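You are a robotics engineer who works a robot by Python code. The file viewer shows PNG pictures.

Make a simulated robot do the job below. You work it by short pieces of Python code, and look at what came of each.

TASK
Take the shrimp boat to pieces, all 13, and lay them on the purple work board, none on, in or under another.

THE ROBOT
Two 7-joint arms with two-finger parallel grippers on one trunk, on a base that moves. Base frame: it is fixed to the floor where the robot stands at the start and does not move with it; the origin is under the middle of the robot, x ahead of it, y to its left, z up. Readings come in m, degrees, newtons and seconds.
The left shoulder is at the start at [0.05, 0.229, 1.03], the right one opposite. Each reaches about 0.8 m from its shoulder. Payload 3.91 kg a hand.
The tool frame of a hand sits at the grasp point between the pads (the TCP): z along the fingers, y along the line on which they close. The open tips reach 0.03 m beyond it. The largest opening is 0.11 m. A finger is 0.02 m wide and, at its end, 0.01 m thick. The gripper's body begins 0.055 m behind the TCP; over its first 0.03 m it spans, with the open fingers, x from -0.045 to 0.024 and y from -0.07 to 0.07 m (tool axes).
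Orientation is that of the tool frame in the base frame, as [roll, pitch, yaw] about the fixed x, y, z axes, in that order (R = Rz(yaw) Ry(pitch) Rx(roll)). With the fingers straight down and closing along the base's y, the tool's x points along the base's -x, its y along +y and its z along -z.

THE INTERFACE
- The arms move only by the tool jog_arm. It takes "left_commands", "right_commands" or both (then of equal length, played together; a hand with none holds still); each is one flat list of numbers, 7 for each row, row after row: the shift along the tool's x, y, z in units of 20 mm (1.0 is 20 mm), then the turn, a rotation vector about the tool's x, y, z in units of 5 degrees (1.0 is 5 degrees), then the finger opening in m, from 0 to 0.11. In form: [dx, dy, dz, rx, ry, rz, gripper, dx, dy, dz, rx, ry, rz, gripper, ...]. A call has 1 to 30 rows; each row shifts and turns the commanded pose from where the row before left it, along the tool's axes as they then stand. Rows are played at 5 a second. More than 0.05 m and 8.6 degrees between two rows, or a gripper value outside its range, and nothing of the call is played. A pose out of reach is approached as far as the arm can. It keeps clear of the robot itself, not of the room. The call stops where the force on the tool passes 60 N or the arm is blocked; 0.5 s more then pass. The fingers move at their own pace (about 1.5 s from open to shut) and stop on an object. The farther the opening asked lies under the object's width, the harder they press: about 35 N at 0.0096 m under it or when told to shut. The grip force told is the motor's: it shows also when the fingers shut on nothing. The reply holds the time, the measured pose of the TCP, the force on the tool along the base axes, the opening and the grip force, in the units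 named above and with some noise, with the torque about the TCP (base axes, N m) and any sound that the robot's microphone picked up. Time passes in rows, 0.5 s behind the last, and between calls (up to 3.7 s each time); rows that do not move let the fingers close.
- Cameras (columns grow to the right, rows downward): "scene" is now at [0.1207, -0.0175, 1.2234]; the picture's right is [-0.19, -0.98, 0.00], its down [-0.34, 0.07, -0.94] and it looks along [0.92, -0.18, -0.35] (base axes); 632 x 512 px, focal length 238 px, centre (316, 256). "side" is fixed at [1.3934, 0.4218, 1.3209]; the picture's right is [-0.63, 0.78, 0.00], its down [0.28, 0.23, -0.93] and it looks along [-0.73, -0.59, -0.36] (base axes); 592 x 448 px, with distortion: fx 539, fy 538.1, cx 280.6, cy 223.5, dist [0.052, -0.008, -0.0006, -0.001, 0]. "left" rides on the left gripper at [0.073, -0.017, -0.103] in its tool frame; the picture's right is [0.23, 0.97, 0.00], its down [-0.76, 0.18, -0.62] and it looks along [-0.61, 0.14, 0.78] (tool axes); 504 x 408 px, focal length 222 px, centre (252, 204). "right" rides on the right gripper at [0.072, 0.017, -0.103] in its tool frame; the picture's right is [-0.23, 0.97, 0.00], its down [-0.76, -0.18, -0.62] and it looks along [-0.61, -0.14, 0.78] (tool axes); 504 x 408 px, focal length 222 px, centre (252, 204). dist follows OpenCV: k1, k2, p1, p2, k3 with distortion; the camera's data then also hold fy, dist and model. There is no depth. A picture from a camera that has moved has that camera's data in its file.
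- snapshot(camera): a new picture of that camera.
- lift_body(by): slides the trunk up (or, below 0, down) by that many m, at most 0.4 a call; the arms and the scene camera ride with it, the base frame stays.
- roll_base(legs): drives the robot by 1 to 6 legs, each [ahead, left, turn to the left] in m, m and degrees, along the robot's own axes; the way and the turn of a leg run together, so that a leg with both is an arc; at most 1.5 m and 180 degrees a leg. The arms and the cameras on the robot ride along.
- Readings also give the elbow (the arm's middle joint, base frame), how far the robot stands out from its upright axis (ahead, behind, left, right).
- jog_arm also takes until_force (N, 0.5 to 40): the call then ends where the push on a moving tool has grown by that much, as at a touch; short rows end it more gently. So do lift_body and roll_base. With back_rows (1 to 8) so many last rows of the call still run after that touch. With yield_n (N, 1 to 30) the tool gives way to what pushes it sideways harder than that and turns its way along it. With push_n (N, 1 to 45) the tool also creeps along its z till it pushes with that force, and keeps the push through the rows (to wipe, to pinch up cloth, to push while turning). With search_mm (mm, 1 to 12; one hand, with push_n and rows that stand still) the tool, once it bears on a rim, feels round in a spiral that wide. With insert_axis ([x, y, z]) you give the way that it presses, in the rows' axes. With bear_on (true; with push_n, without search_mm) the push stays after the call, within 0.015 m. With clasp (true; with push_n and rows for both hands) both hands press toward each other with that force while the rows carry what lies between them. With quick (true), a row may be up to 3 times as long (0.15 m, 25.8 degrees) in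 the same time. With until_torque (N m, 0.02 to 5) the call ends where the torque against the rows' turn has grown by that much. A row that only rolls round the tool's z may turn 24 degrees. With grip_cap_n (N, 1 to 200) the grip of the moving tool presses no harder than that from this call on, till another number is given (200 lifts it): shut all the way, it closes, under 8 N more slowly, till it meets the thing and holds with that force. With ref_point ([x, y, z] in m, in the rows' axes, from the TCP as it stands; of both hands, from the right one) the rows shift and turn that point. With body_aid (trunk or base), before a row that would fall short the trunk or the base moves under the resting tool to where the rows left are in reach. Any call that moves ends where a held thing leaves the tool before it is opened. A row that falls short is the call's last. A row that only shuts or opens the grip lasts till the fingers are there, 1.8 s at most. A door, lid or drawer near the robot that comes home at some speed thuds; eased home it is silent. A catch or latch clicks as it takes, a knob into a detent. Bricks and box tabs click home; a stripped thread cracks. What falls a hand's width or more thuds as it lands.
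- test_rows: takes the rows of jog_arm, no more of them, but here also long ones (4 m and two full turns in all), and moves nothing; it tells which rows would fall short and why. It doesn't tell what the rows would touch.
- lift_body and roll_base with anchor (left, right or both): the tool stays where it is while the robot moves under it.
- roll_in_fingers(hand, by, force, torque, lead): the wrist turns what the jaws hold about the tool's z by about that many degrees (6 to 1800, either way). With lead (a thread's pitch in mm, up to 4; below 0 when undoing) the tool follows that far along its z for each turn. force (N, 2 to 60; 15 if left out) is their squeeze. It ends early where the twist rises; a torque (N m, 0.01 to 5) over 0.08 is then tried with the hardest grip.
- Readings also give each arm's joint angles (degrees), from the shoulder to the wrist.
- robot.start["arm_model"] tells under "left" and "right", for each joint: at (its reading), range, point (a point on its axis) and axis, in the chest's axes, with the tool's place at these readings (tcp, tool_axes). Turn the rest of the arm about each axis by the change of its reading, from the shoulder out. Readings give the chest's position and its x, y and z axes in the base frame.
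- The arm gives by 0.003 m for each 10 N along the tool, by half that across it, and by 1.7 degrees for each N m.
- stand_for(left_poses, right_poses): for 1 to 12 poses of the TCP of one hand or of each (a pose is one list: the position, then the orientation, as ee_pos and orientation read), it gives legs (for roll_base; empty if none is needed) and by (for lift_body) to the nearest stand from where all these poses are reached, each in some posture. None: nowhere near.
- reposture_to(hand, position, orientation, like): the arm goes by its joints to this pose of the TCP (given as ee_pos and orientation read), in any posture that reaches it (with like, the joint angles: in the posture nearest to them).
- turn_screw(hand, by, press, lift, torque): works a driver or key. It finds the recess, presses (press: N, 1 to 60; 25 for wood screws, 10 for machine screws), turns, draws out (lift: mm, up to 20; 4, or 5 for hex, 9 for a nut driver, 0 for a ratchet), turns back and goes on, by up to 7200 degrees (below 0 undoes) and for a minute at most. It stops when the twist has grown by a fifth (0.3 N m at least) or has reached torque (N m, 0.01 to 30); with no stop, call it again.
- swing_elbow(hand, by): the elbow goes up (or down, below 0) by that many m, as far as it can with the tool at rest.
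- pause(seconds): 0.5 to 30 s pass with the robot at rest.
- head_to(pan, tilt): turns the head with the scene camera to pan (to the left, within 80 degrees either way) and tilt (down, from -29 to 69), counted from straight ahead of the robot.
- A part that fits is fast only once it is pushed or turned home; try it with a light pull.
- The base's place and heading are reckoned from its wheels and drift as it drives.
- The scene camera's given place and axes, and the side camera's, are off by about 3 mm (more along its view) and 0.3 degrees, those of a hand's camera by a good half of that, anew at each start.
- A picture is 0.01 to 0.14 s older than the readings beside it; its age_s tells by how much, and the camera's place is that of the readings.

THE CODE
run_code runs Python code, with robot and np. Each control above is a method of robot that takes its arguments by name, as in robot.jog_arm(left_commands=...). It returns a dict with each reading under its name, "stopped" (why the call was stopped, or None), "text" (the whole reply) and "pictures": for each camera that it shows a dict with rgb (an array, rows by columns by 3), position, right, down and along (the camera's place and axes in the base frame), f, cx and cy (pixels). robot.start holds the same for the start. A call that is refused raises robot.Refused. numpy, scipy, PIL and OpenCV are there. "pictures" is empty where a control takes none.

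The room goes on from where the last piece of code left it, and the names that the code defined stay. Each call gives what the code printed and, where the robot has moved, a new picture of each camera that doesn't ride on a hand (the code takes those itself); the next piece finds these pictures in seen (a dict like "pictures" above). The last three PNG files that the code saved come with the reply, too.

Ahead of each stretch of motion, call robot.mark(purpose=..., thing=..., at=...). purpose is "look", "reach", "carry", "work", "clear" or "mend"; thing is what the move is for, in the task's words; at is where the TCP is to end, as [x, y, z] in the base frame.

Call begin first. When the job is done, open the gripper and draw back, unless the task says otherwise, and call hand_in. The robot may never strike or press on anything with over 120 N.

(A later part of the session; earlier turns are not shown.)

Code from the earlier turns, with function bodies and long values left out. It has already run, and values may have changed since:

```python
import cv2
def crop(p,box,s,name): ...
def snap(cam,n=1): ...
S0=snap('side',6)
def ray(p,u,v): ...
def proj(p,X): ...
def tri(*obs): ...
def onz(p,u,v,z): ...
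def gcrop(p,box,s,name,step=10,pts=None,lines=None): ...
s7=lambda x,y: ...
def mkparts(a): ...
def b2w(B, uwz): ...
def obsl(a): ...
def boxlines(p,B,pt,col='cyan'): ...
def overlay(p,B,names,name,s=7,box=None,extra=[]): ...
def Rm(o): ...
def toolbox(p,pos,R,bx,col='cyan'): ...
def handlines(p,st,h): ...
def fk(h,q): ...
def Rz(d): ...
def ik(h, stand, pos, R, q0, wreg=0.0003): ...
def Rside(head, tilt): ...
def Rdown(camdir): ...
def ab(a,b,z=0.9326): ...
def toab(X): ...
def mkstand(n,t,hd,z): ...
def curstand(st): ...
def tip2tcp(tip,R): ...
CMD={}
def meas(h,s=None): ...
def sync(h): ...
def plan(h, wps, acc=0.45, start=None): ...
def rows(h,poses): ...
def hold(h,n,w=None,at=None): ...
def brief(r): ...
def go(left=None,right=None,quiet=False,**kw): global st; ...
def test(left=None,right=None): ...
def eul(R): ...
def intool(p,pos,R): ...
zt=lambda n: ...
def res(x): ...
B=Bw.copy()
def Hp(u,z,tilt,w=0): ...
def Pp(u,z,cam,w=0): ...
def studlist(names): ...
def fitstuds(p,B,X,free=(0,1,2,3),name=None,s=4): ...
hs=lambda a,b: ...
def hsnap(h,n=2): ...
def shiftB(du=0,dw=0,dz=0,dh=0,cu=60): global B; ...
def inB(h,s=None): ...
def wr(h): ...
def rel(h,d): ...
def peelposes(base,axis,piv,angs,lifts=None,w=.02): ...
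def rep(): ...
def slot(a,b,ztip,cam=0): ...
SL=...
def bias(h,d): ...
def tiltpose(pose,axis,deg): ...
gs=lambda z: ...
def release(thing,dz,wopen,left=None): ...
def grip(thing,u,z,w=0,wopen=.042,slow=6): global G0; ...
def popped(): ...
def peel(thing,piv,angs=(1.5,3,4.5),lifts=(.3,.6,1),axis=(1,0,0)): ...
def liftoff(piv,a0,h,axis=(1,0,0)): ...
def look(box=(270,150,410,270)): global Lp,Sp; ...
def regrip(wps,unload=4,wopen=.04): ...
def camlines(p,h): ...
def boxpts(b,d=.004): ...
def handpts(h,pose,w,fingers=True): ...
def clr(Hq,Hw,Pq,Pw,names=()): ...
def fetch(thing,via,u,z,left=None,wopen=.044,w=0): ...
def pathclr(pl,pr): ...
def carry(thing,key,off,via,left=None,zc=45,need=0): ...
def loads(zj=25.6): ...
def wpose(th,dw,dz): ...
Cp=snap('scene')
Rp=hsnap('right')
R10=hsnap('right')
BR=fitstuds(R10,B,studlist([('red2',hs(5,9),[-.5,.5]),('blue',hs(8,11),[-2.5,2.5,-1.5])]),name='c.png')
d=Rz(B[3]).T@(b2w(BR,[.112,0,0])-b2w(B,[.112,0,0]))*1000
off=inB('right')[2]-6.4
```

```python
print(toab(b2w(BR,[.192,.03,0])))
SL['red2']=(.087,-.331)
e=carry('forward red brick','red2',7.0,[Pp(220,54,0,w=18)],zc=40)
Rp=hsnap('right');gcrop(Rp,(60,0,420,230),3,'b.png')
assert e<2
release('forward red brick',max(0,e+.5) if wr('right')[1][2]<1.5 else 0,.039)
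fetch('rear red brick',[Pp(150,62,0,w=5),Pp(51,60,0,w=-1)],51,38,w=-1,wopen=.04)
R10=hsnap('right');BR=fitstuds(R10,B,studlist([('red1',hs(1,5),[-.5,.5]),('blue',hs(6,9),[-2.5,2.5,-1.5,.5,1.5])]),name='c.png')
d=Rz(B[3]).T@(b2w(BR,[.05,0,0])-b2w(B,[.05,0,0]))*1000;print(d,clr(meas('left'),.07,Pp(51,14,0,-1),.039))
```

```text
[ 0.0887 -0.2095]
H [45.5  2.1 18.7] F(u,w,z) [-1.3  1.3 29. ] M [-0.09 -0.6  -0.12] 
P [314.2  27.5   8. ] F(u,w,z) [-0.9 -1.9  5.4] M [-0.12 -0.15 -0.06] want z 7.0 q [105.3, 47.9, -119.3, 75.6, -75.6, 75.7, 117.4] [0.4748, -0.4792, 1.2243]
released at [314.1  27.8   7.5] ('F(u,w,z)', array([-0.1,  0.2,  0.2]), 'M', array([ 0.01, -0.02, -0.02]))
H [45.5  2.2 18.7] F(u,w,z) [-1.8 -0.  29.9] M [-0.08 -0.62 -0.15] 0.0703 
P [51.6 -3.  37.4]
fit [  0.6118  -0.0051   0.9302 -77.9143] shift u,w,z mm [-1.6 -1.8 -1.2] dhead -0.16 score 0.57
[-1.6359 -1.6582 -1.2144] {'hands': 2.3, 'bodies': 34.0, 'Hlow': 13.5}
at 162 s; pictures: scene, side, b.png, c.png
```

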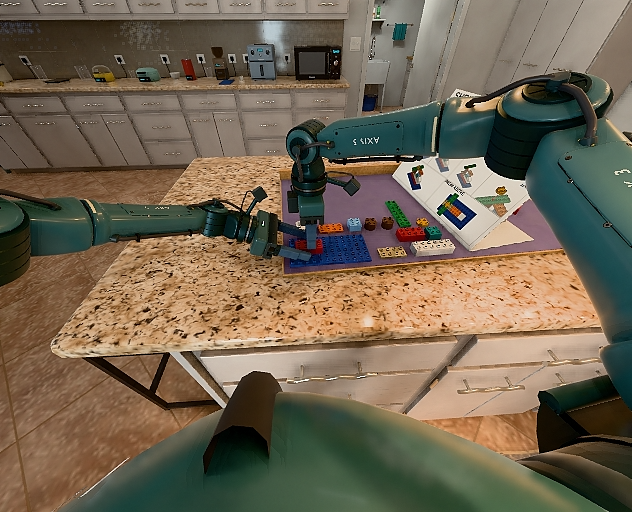

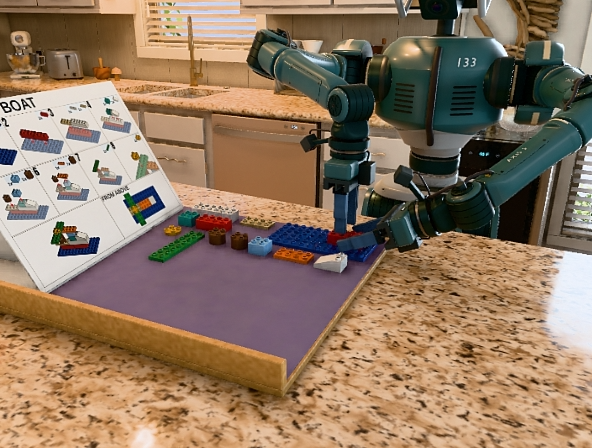

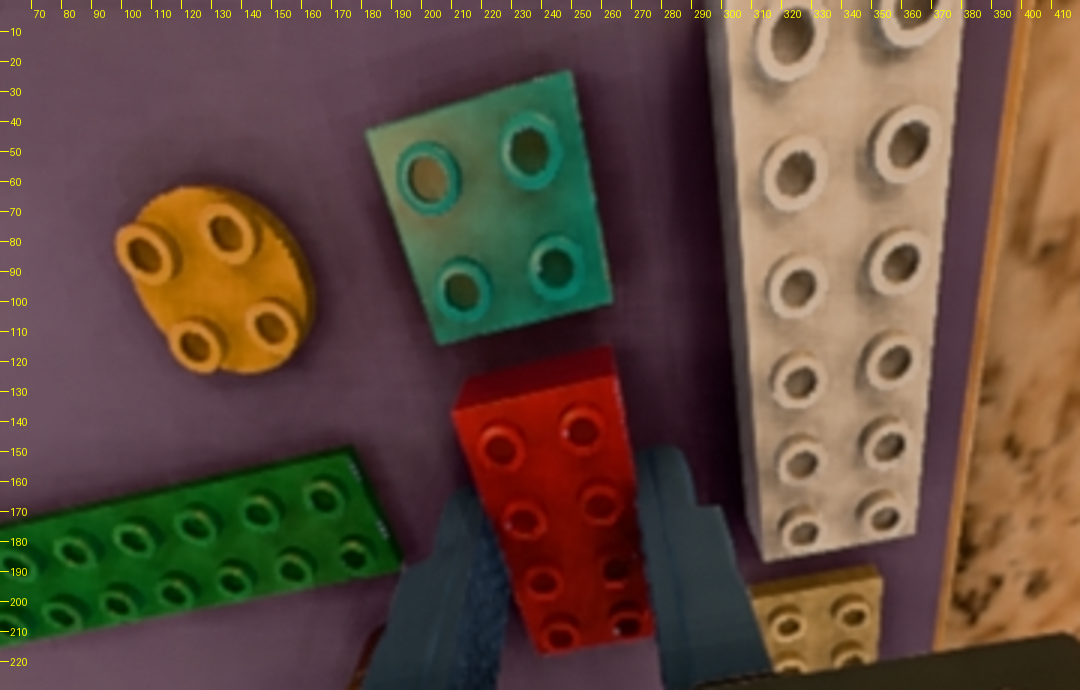

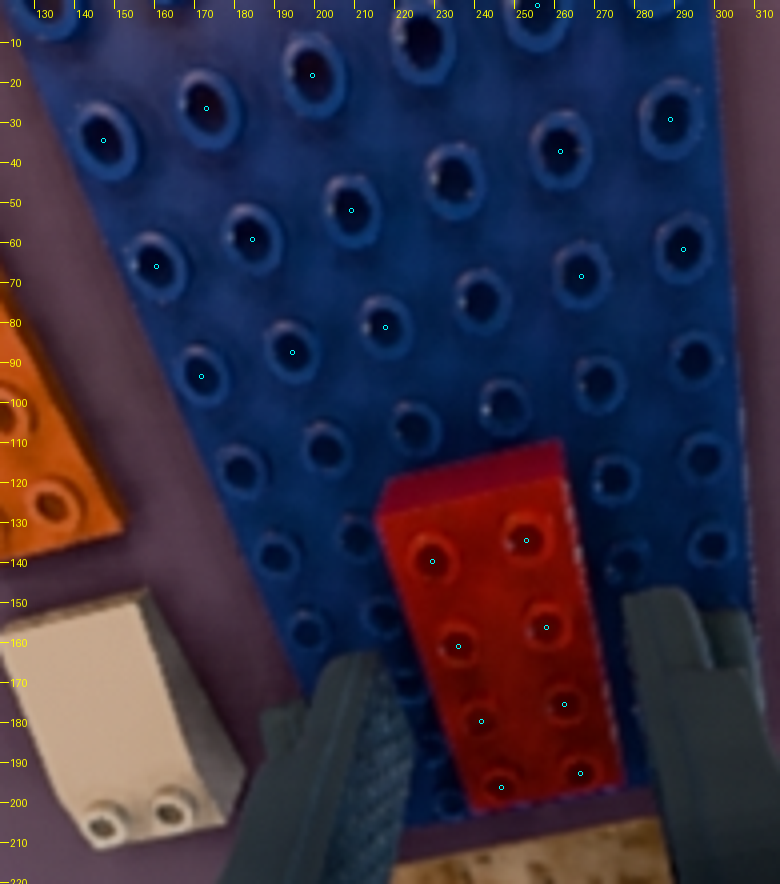

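```python
robot.mark(purpose='reach',thing='rear red brick',at=Pp(62,14,0)[0].tolist())
pr=plan('right',[(*Pp(62,30,0,-.7),.039,.06,.005),(*Pp(62,19,0,-.7),.039,.06),(*Pp(62,14,0,-.7),.039,.025)])
go(right=pr+hold('right',1,.02,pr[-1]),quiet=True);G0=CMD['right'];rep();off=inB('right')[2]-6.4;uoff=inB('right')[0]-(48+d[0])
if peel('rear red brick',[0,-16,-7.5],angs=(1.3,2.6,3.9,5.2),lifts=(.2,.5,.8,1.1)): liftoff([0,-16,-7.5],5.2,32)
look();print(off,uoff)
```

```text
H [45.5  2.1 18.7] F(u,w,z) [-2.9  0.9 29.7] M [-0.08 -0.61 -0.09] 
  P [62.4 -2.4 14.1] F(u,w,z) [ 0.1 -2.4  0.1] M [-0.02 -0.03  0.02] rot [ 0.2  0.1 -0.1] w 0.0305 []
  H [45.5  2.2 18.6] F(u,w,z) [-3.2 -0.8 31.1] M [-0.04 -0.67 -0.13] 
  P [62.2 -0.7 14. ] F(u,w,z) [ 0.3  0.4 -3.3] M [-0.29  0.14 -0.03] rot [4.7 0.  0. ] w 0.0305 ['heard: pop']
  H [45.5  2.2 18.6] F(u,w,z) [-2.5  1.8 31.3] M [-0.07 -0.66 -0.16] 
  P [63.1 -0.4 46.2] F(u,w,z) [-0.4 -0.3  0.5] M [-0.01  0.01  0.  ] rot [ 0.2 -0.2  0.1] w 0.0305 []
7.699999999999999 16.035853188403948
at 166 s; pictures: scene, side, a.png, b.png
```

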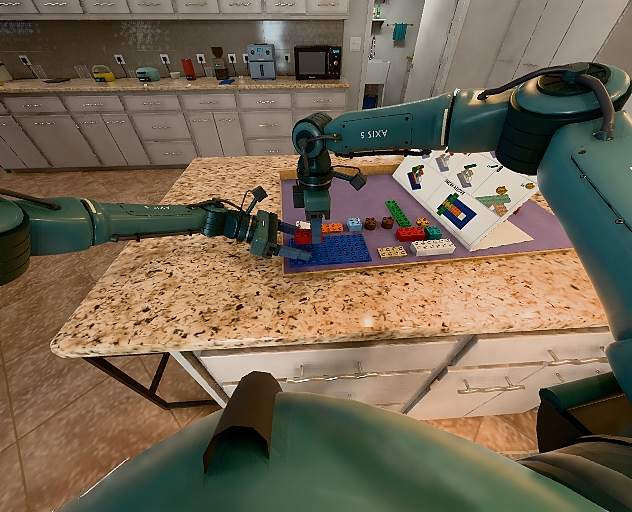

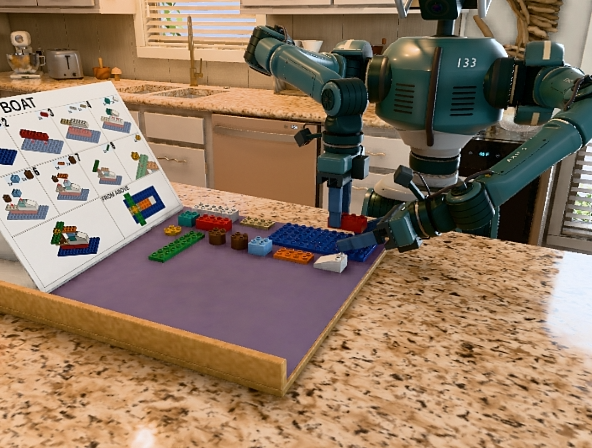

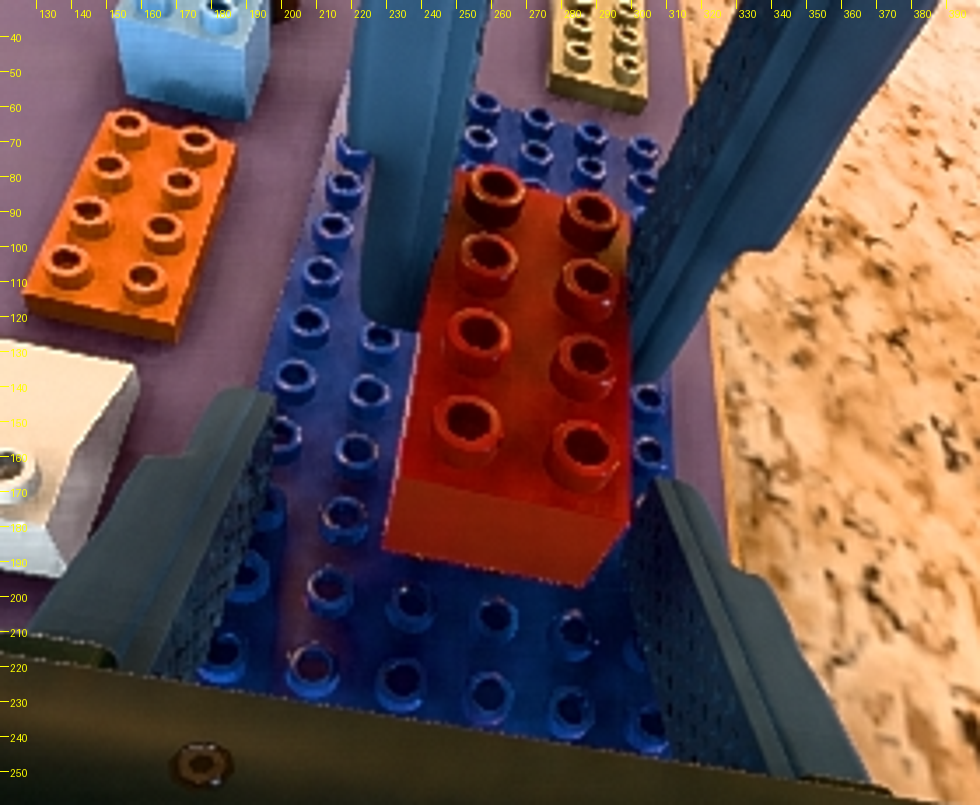

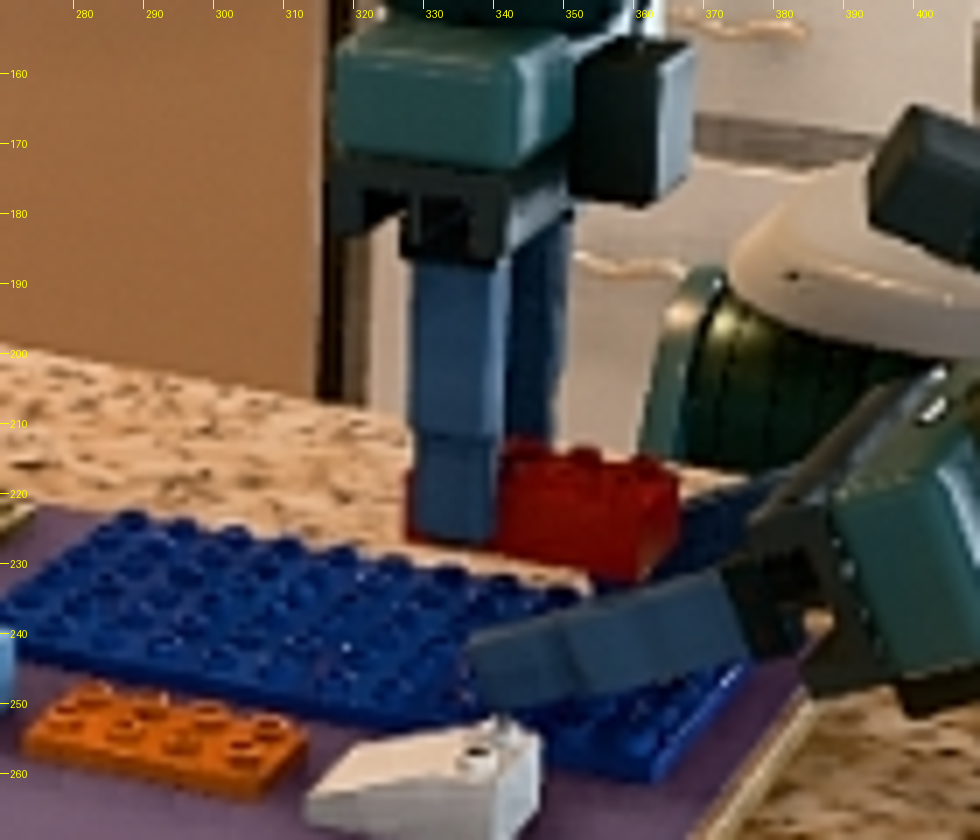

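```python
SL['red1']=(.087,-.268)
pl=hold('left',1)+plan('left',[(*Hp(45.5,26,27),.07,.035,.004),(*Hp(30,60,27),.07,.1,.015),(*Hp(-70,150,30),.11,.16)])
e=carry('rear red brick','red1',7.4,[Pp(190,54,0,w=16)],zc=38,left=pl,need=10)
Rp=hsnap('right');gcrop(Rp,(60,0,420,230),3,'b.png');Cp=snap('scene');gcrop(Cp,(260,160,480,280),5,'a.png')
```

```text
clearance [39.4, 49.3, 74.9, 105.2, 137.1, 164.6, 175.5, 183.0, 200.9, 222.5, 244.2, 263.0, 270.5]
H [-70.4  -1.3 151.2] F(u,w,z) [ 1.1 -0.2 -0.1] M [0.   0.   0.02] 
P [251.7  29.3   5.7] F(u,w,z) [ 1.  -1.   4.1] M [0.02 0.02 0.03] want z 7.4 q [104.5, 41.9, -117.8, 77.7, -75.3, 75.2, 125.6] [0.4884, -0.4479, 1.2303]
at 169 s; pictures: scene, side, b.png, a.png
```

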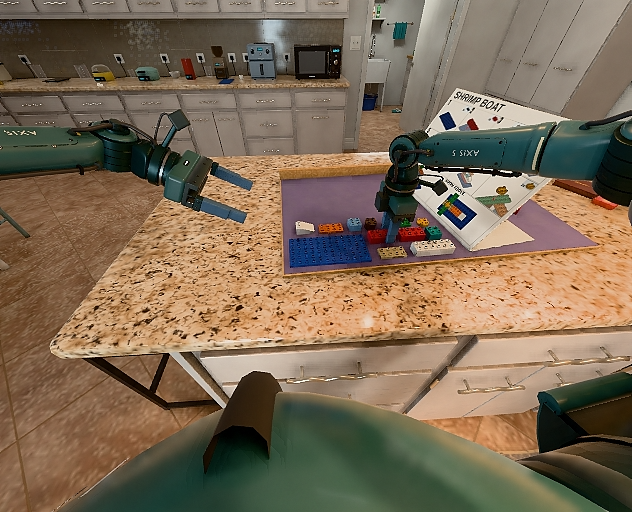

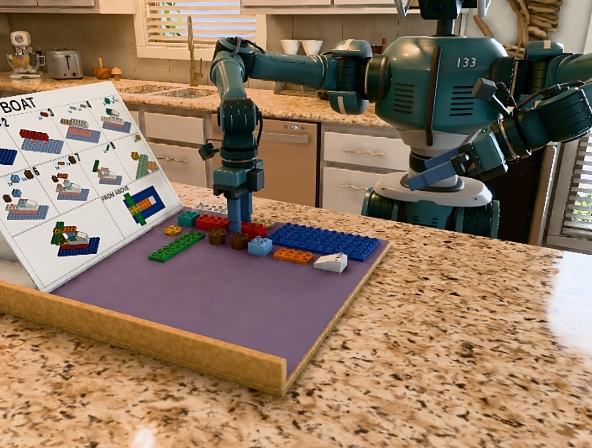

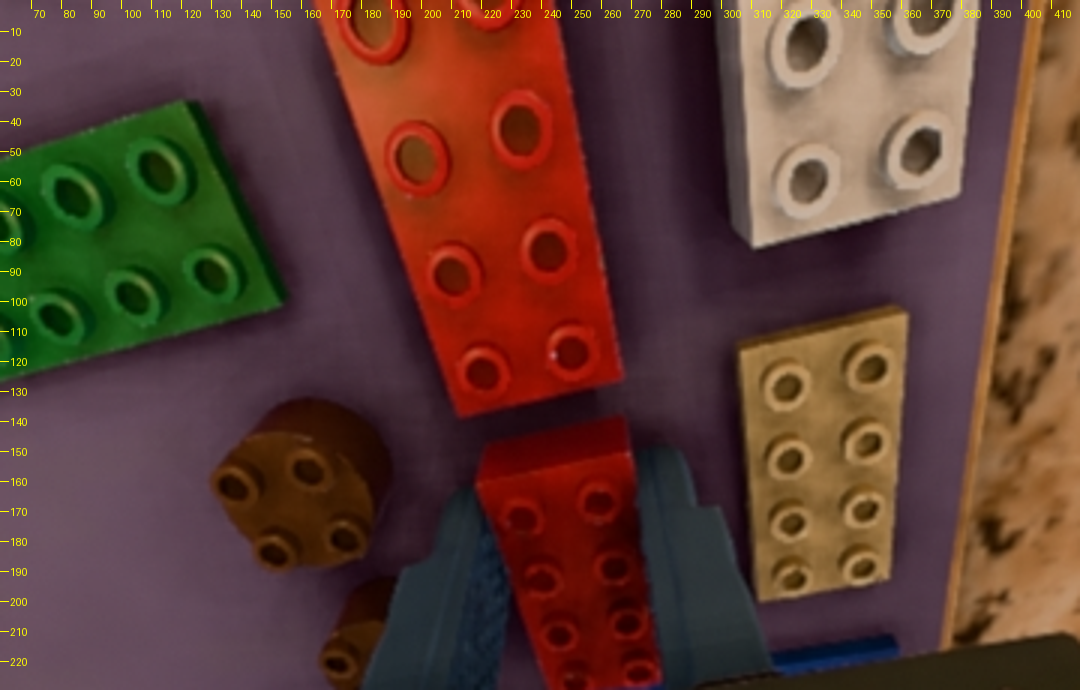

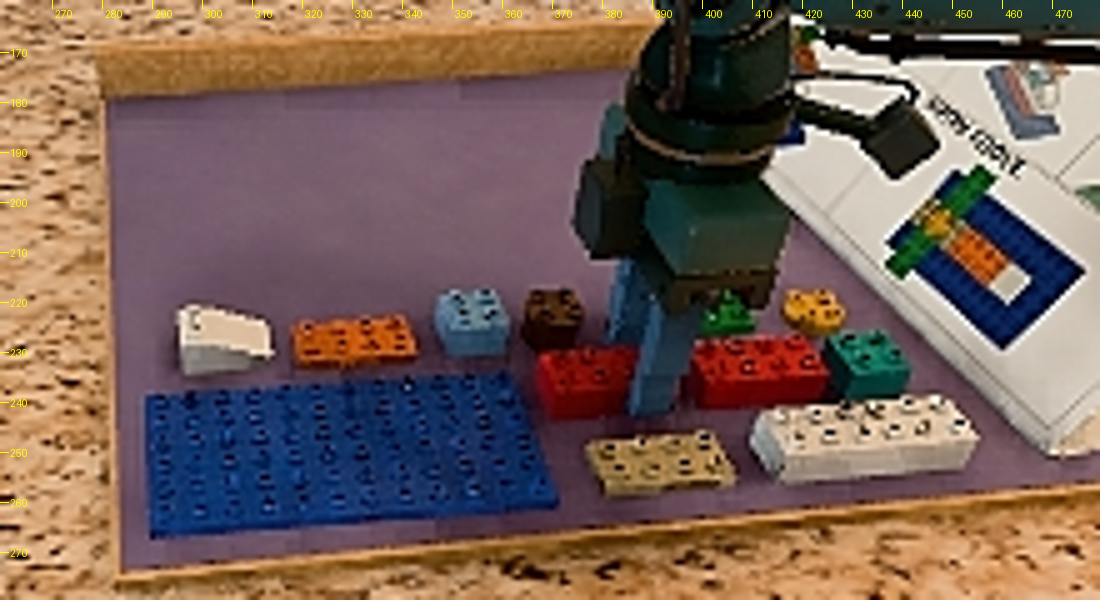

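```python
release('rear red brick',0,.039)
pr=plan('right',[(*rel('right',[0,0,60]),.039,.14,.015),(*slot(.02,-.28,215),.11,.17)])
robot.mark(purpose='clear',thing='rear red brick',at=pr[-1][0].tolist())
go(right=pr)
Cp=snap('scene',2);gcrop(Cp,(265,165,495,285),5,'a.png');Sp=snap('side',2);gcrop(Sp,(130,185,400,290),4.4,'b.png');Rp=hsnap('right');crop(Rp,(0,0,504,260),2.3,'c.png')
for nm,p0,uvs in[('side',S0,[(0,70,180,300)])]:
    x0,y0,x1,y1=uvs[0];a=cv2.cvtColor(S0['rgb'][100:280,0:110],cv2.COLOR_RGB2GRAY).astype(np.float32);b=cv2.cvtColor(Sp['rgb'][100:280,0:110],cv2.COLOR_RGB2GRAY).astype(np.float32)
    print('sheet shift px',cv2.phaseCorrelate(a,b))
```

```text
released at [250.5  26.3   9.3] ('F(u,w,z)', array([0.1, 0.1, 0.1]), 'M', array([-0.03, -0.01,  0.01]))
l [0.594  0.0867 1.0968] [-180.0, -60.1, -77.7] F [1.0, 0.3, 0.5] M [0.01, -0.03, -0.02] w 0.1101 0.1 q [ 111   30 -124   73   -1   57  -91] el [0.27 0.31 1.27]
r [ 0.6303 -0.2722  1.1763] [-179.8, 0.0, -77.0] F [-1.1, -0.3, -1.2] M [0.03, 0.02, 0.02] w 0.1095 0.0 q [ 128   49 -111   87  -66  100  130] el [ 0.44 -0.5   1.31]
time: 173.1 | right joints allow a turn about the tool's z of: [40.0, -300.0] | stops so far: 1 | chest z 1.178
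sheet shift px ((-0.015338078633810426, 0.007436378240342378), 0.9947352834984108)
at 173 s; pictures: scene, side, a.png, b.png, c.png
```

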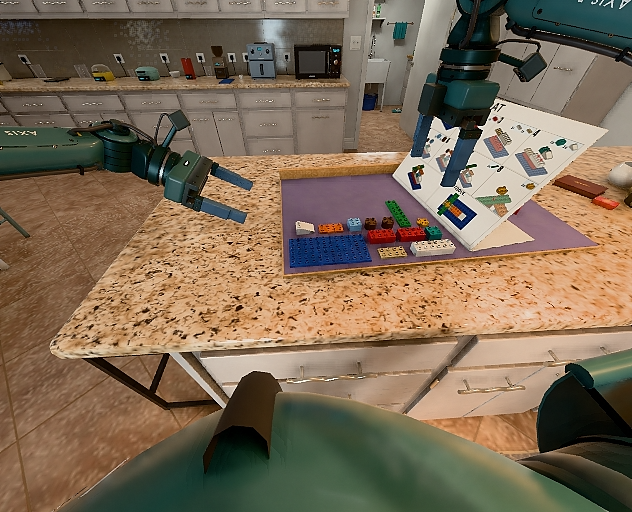

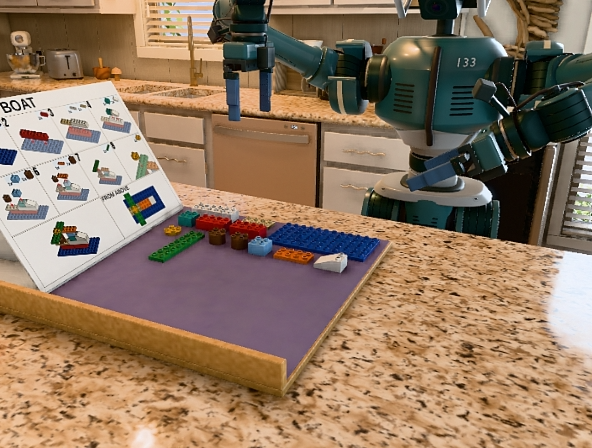

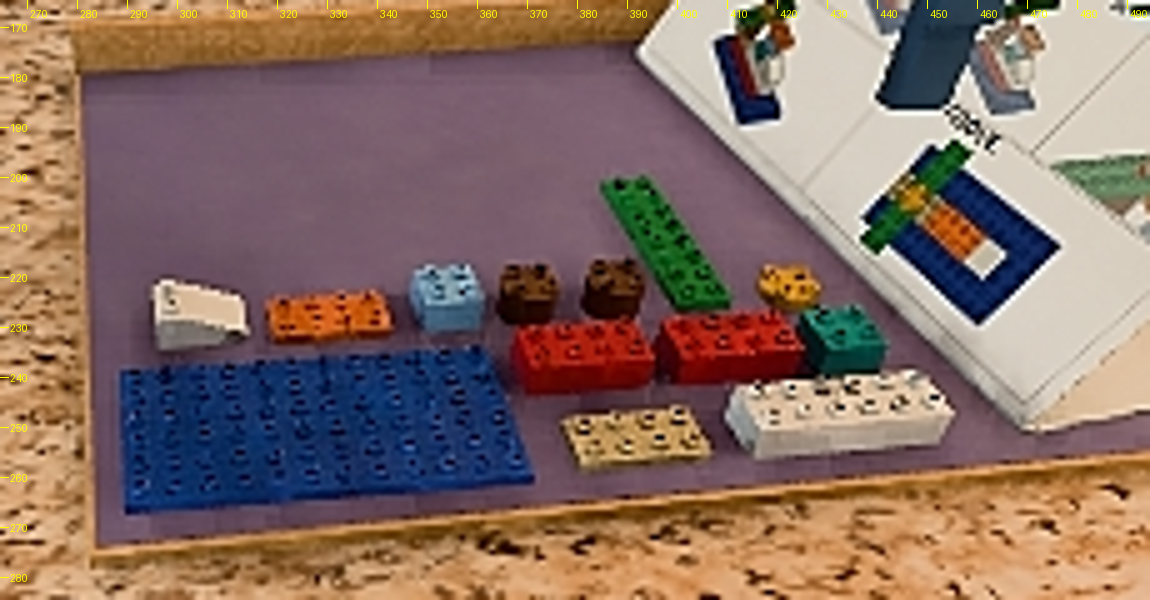

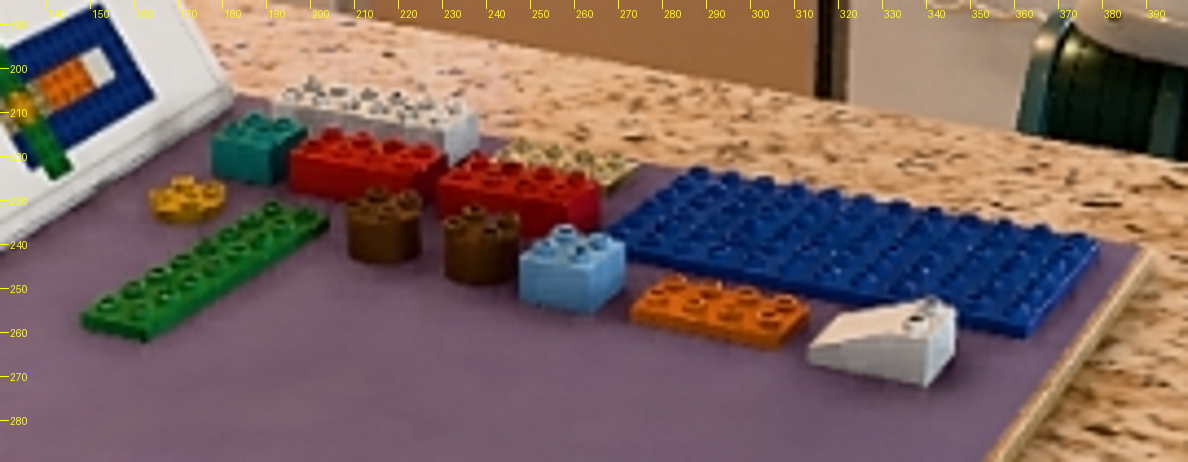

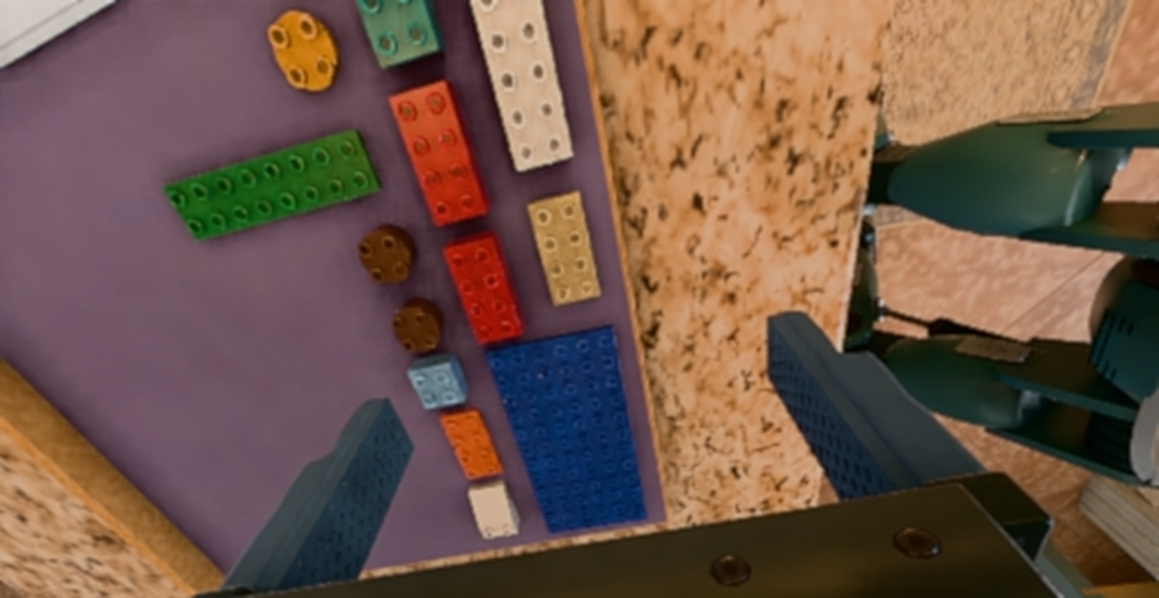

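Request:
hand_in()

```text
Handed in.
```

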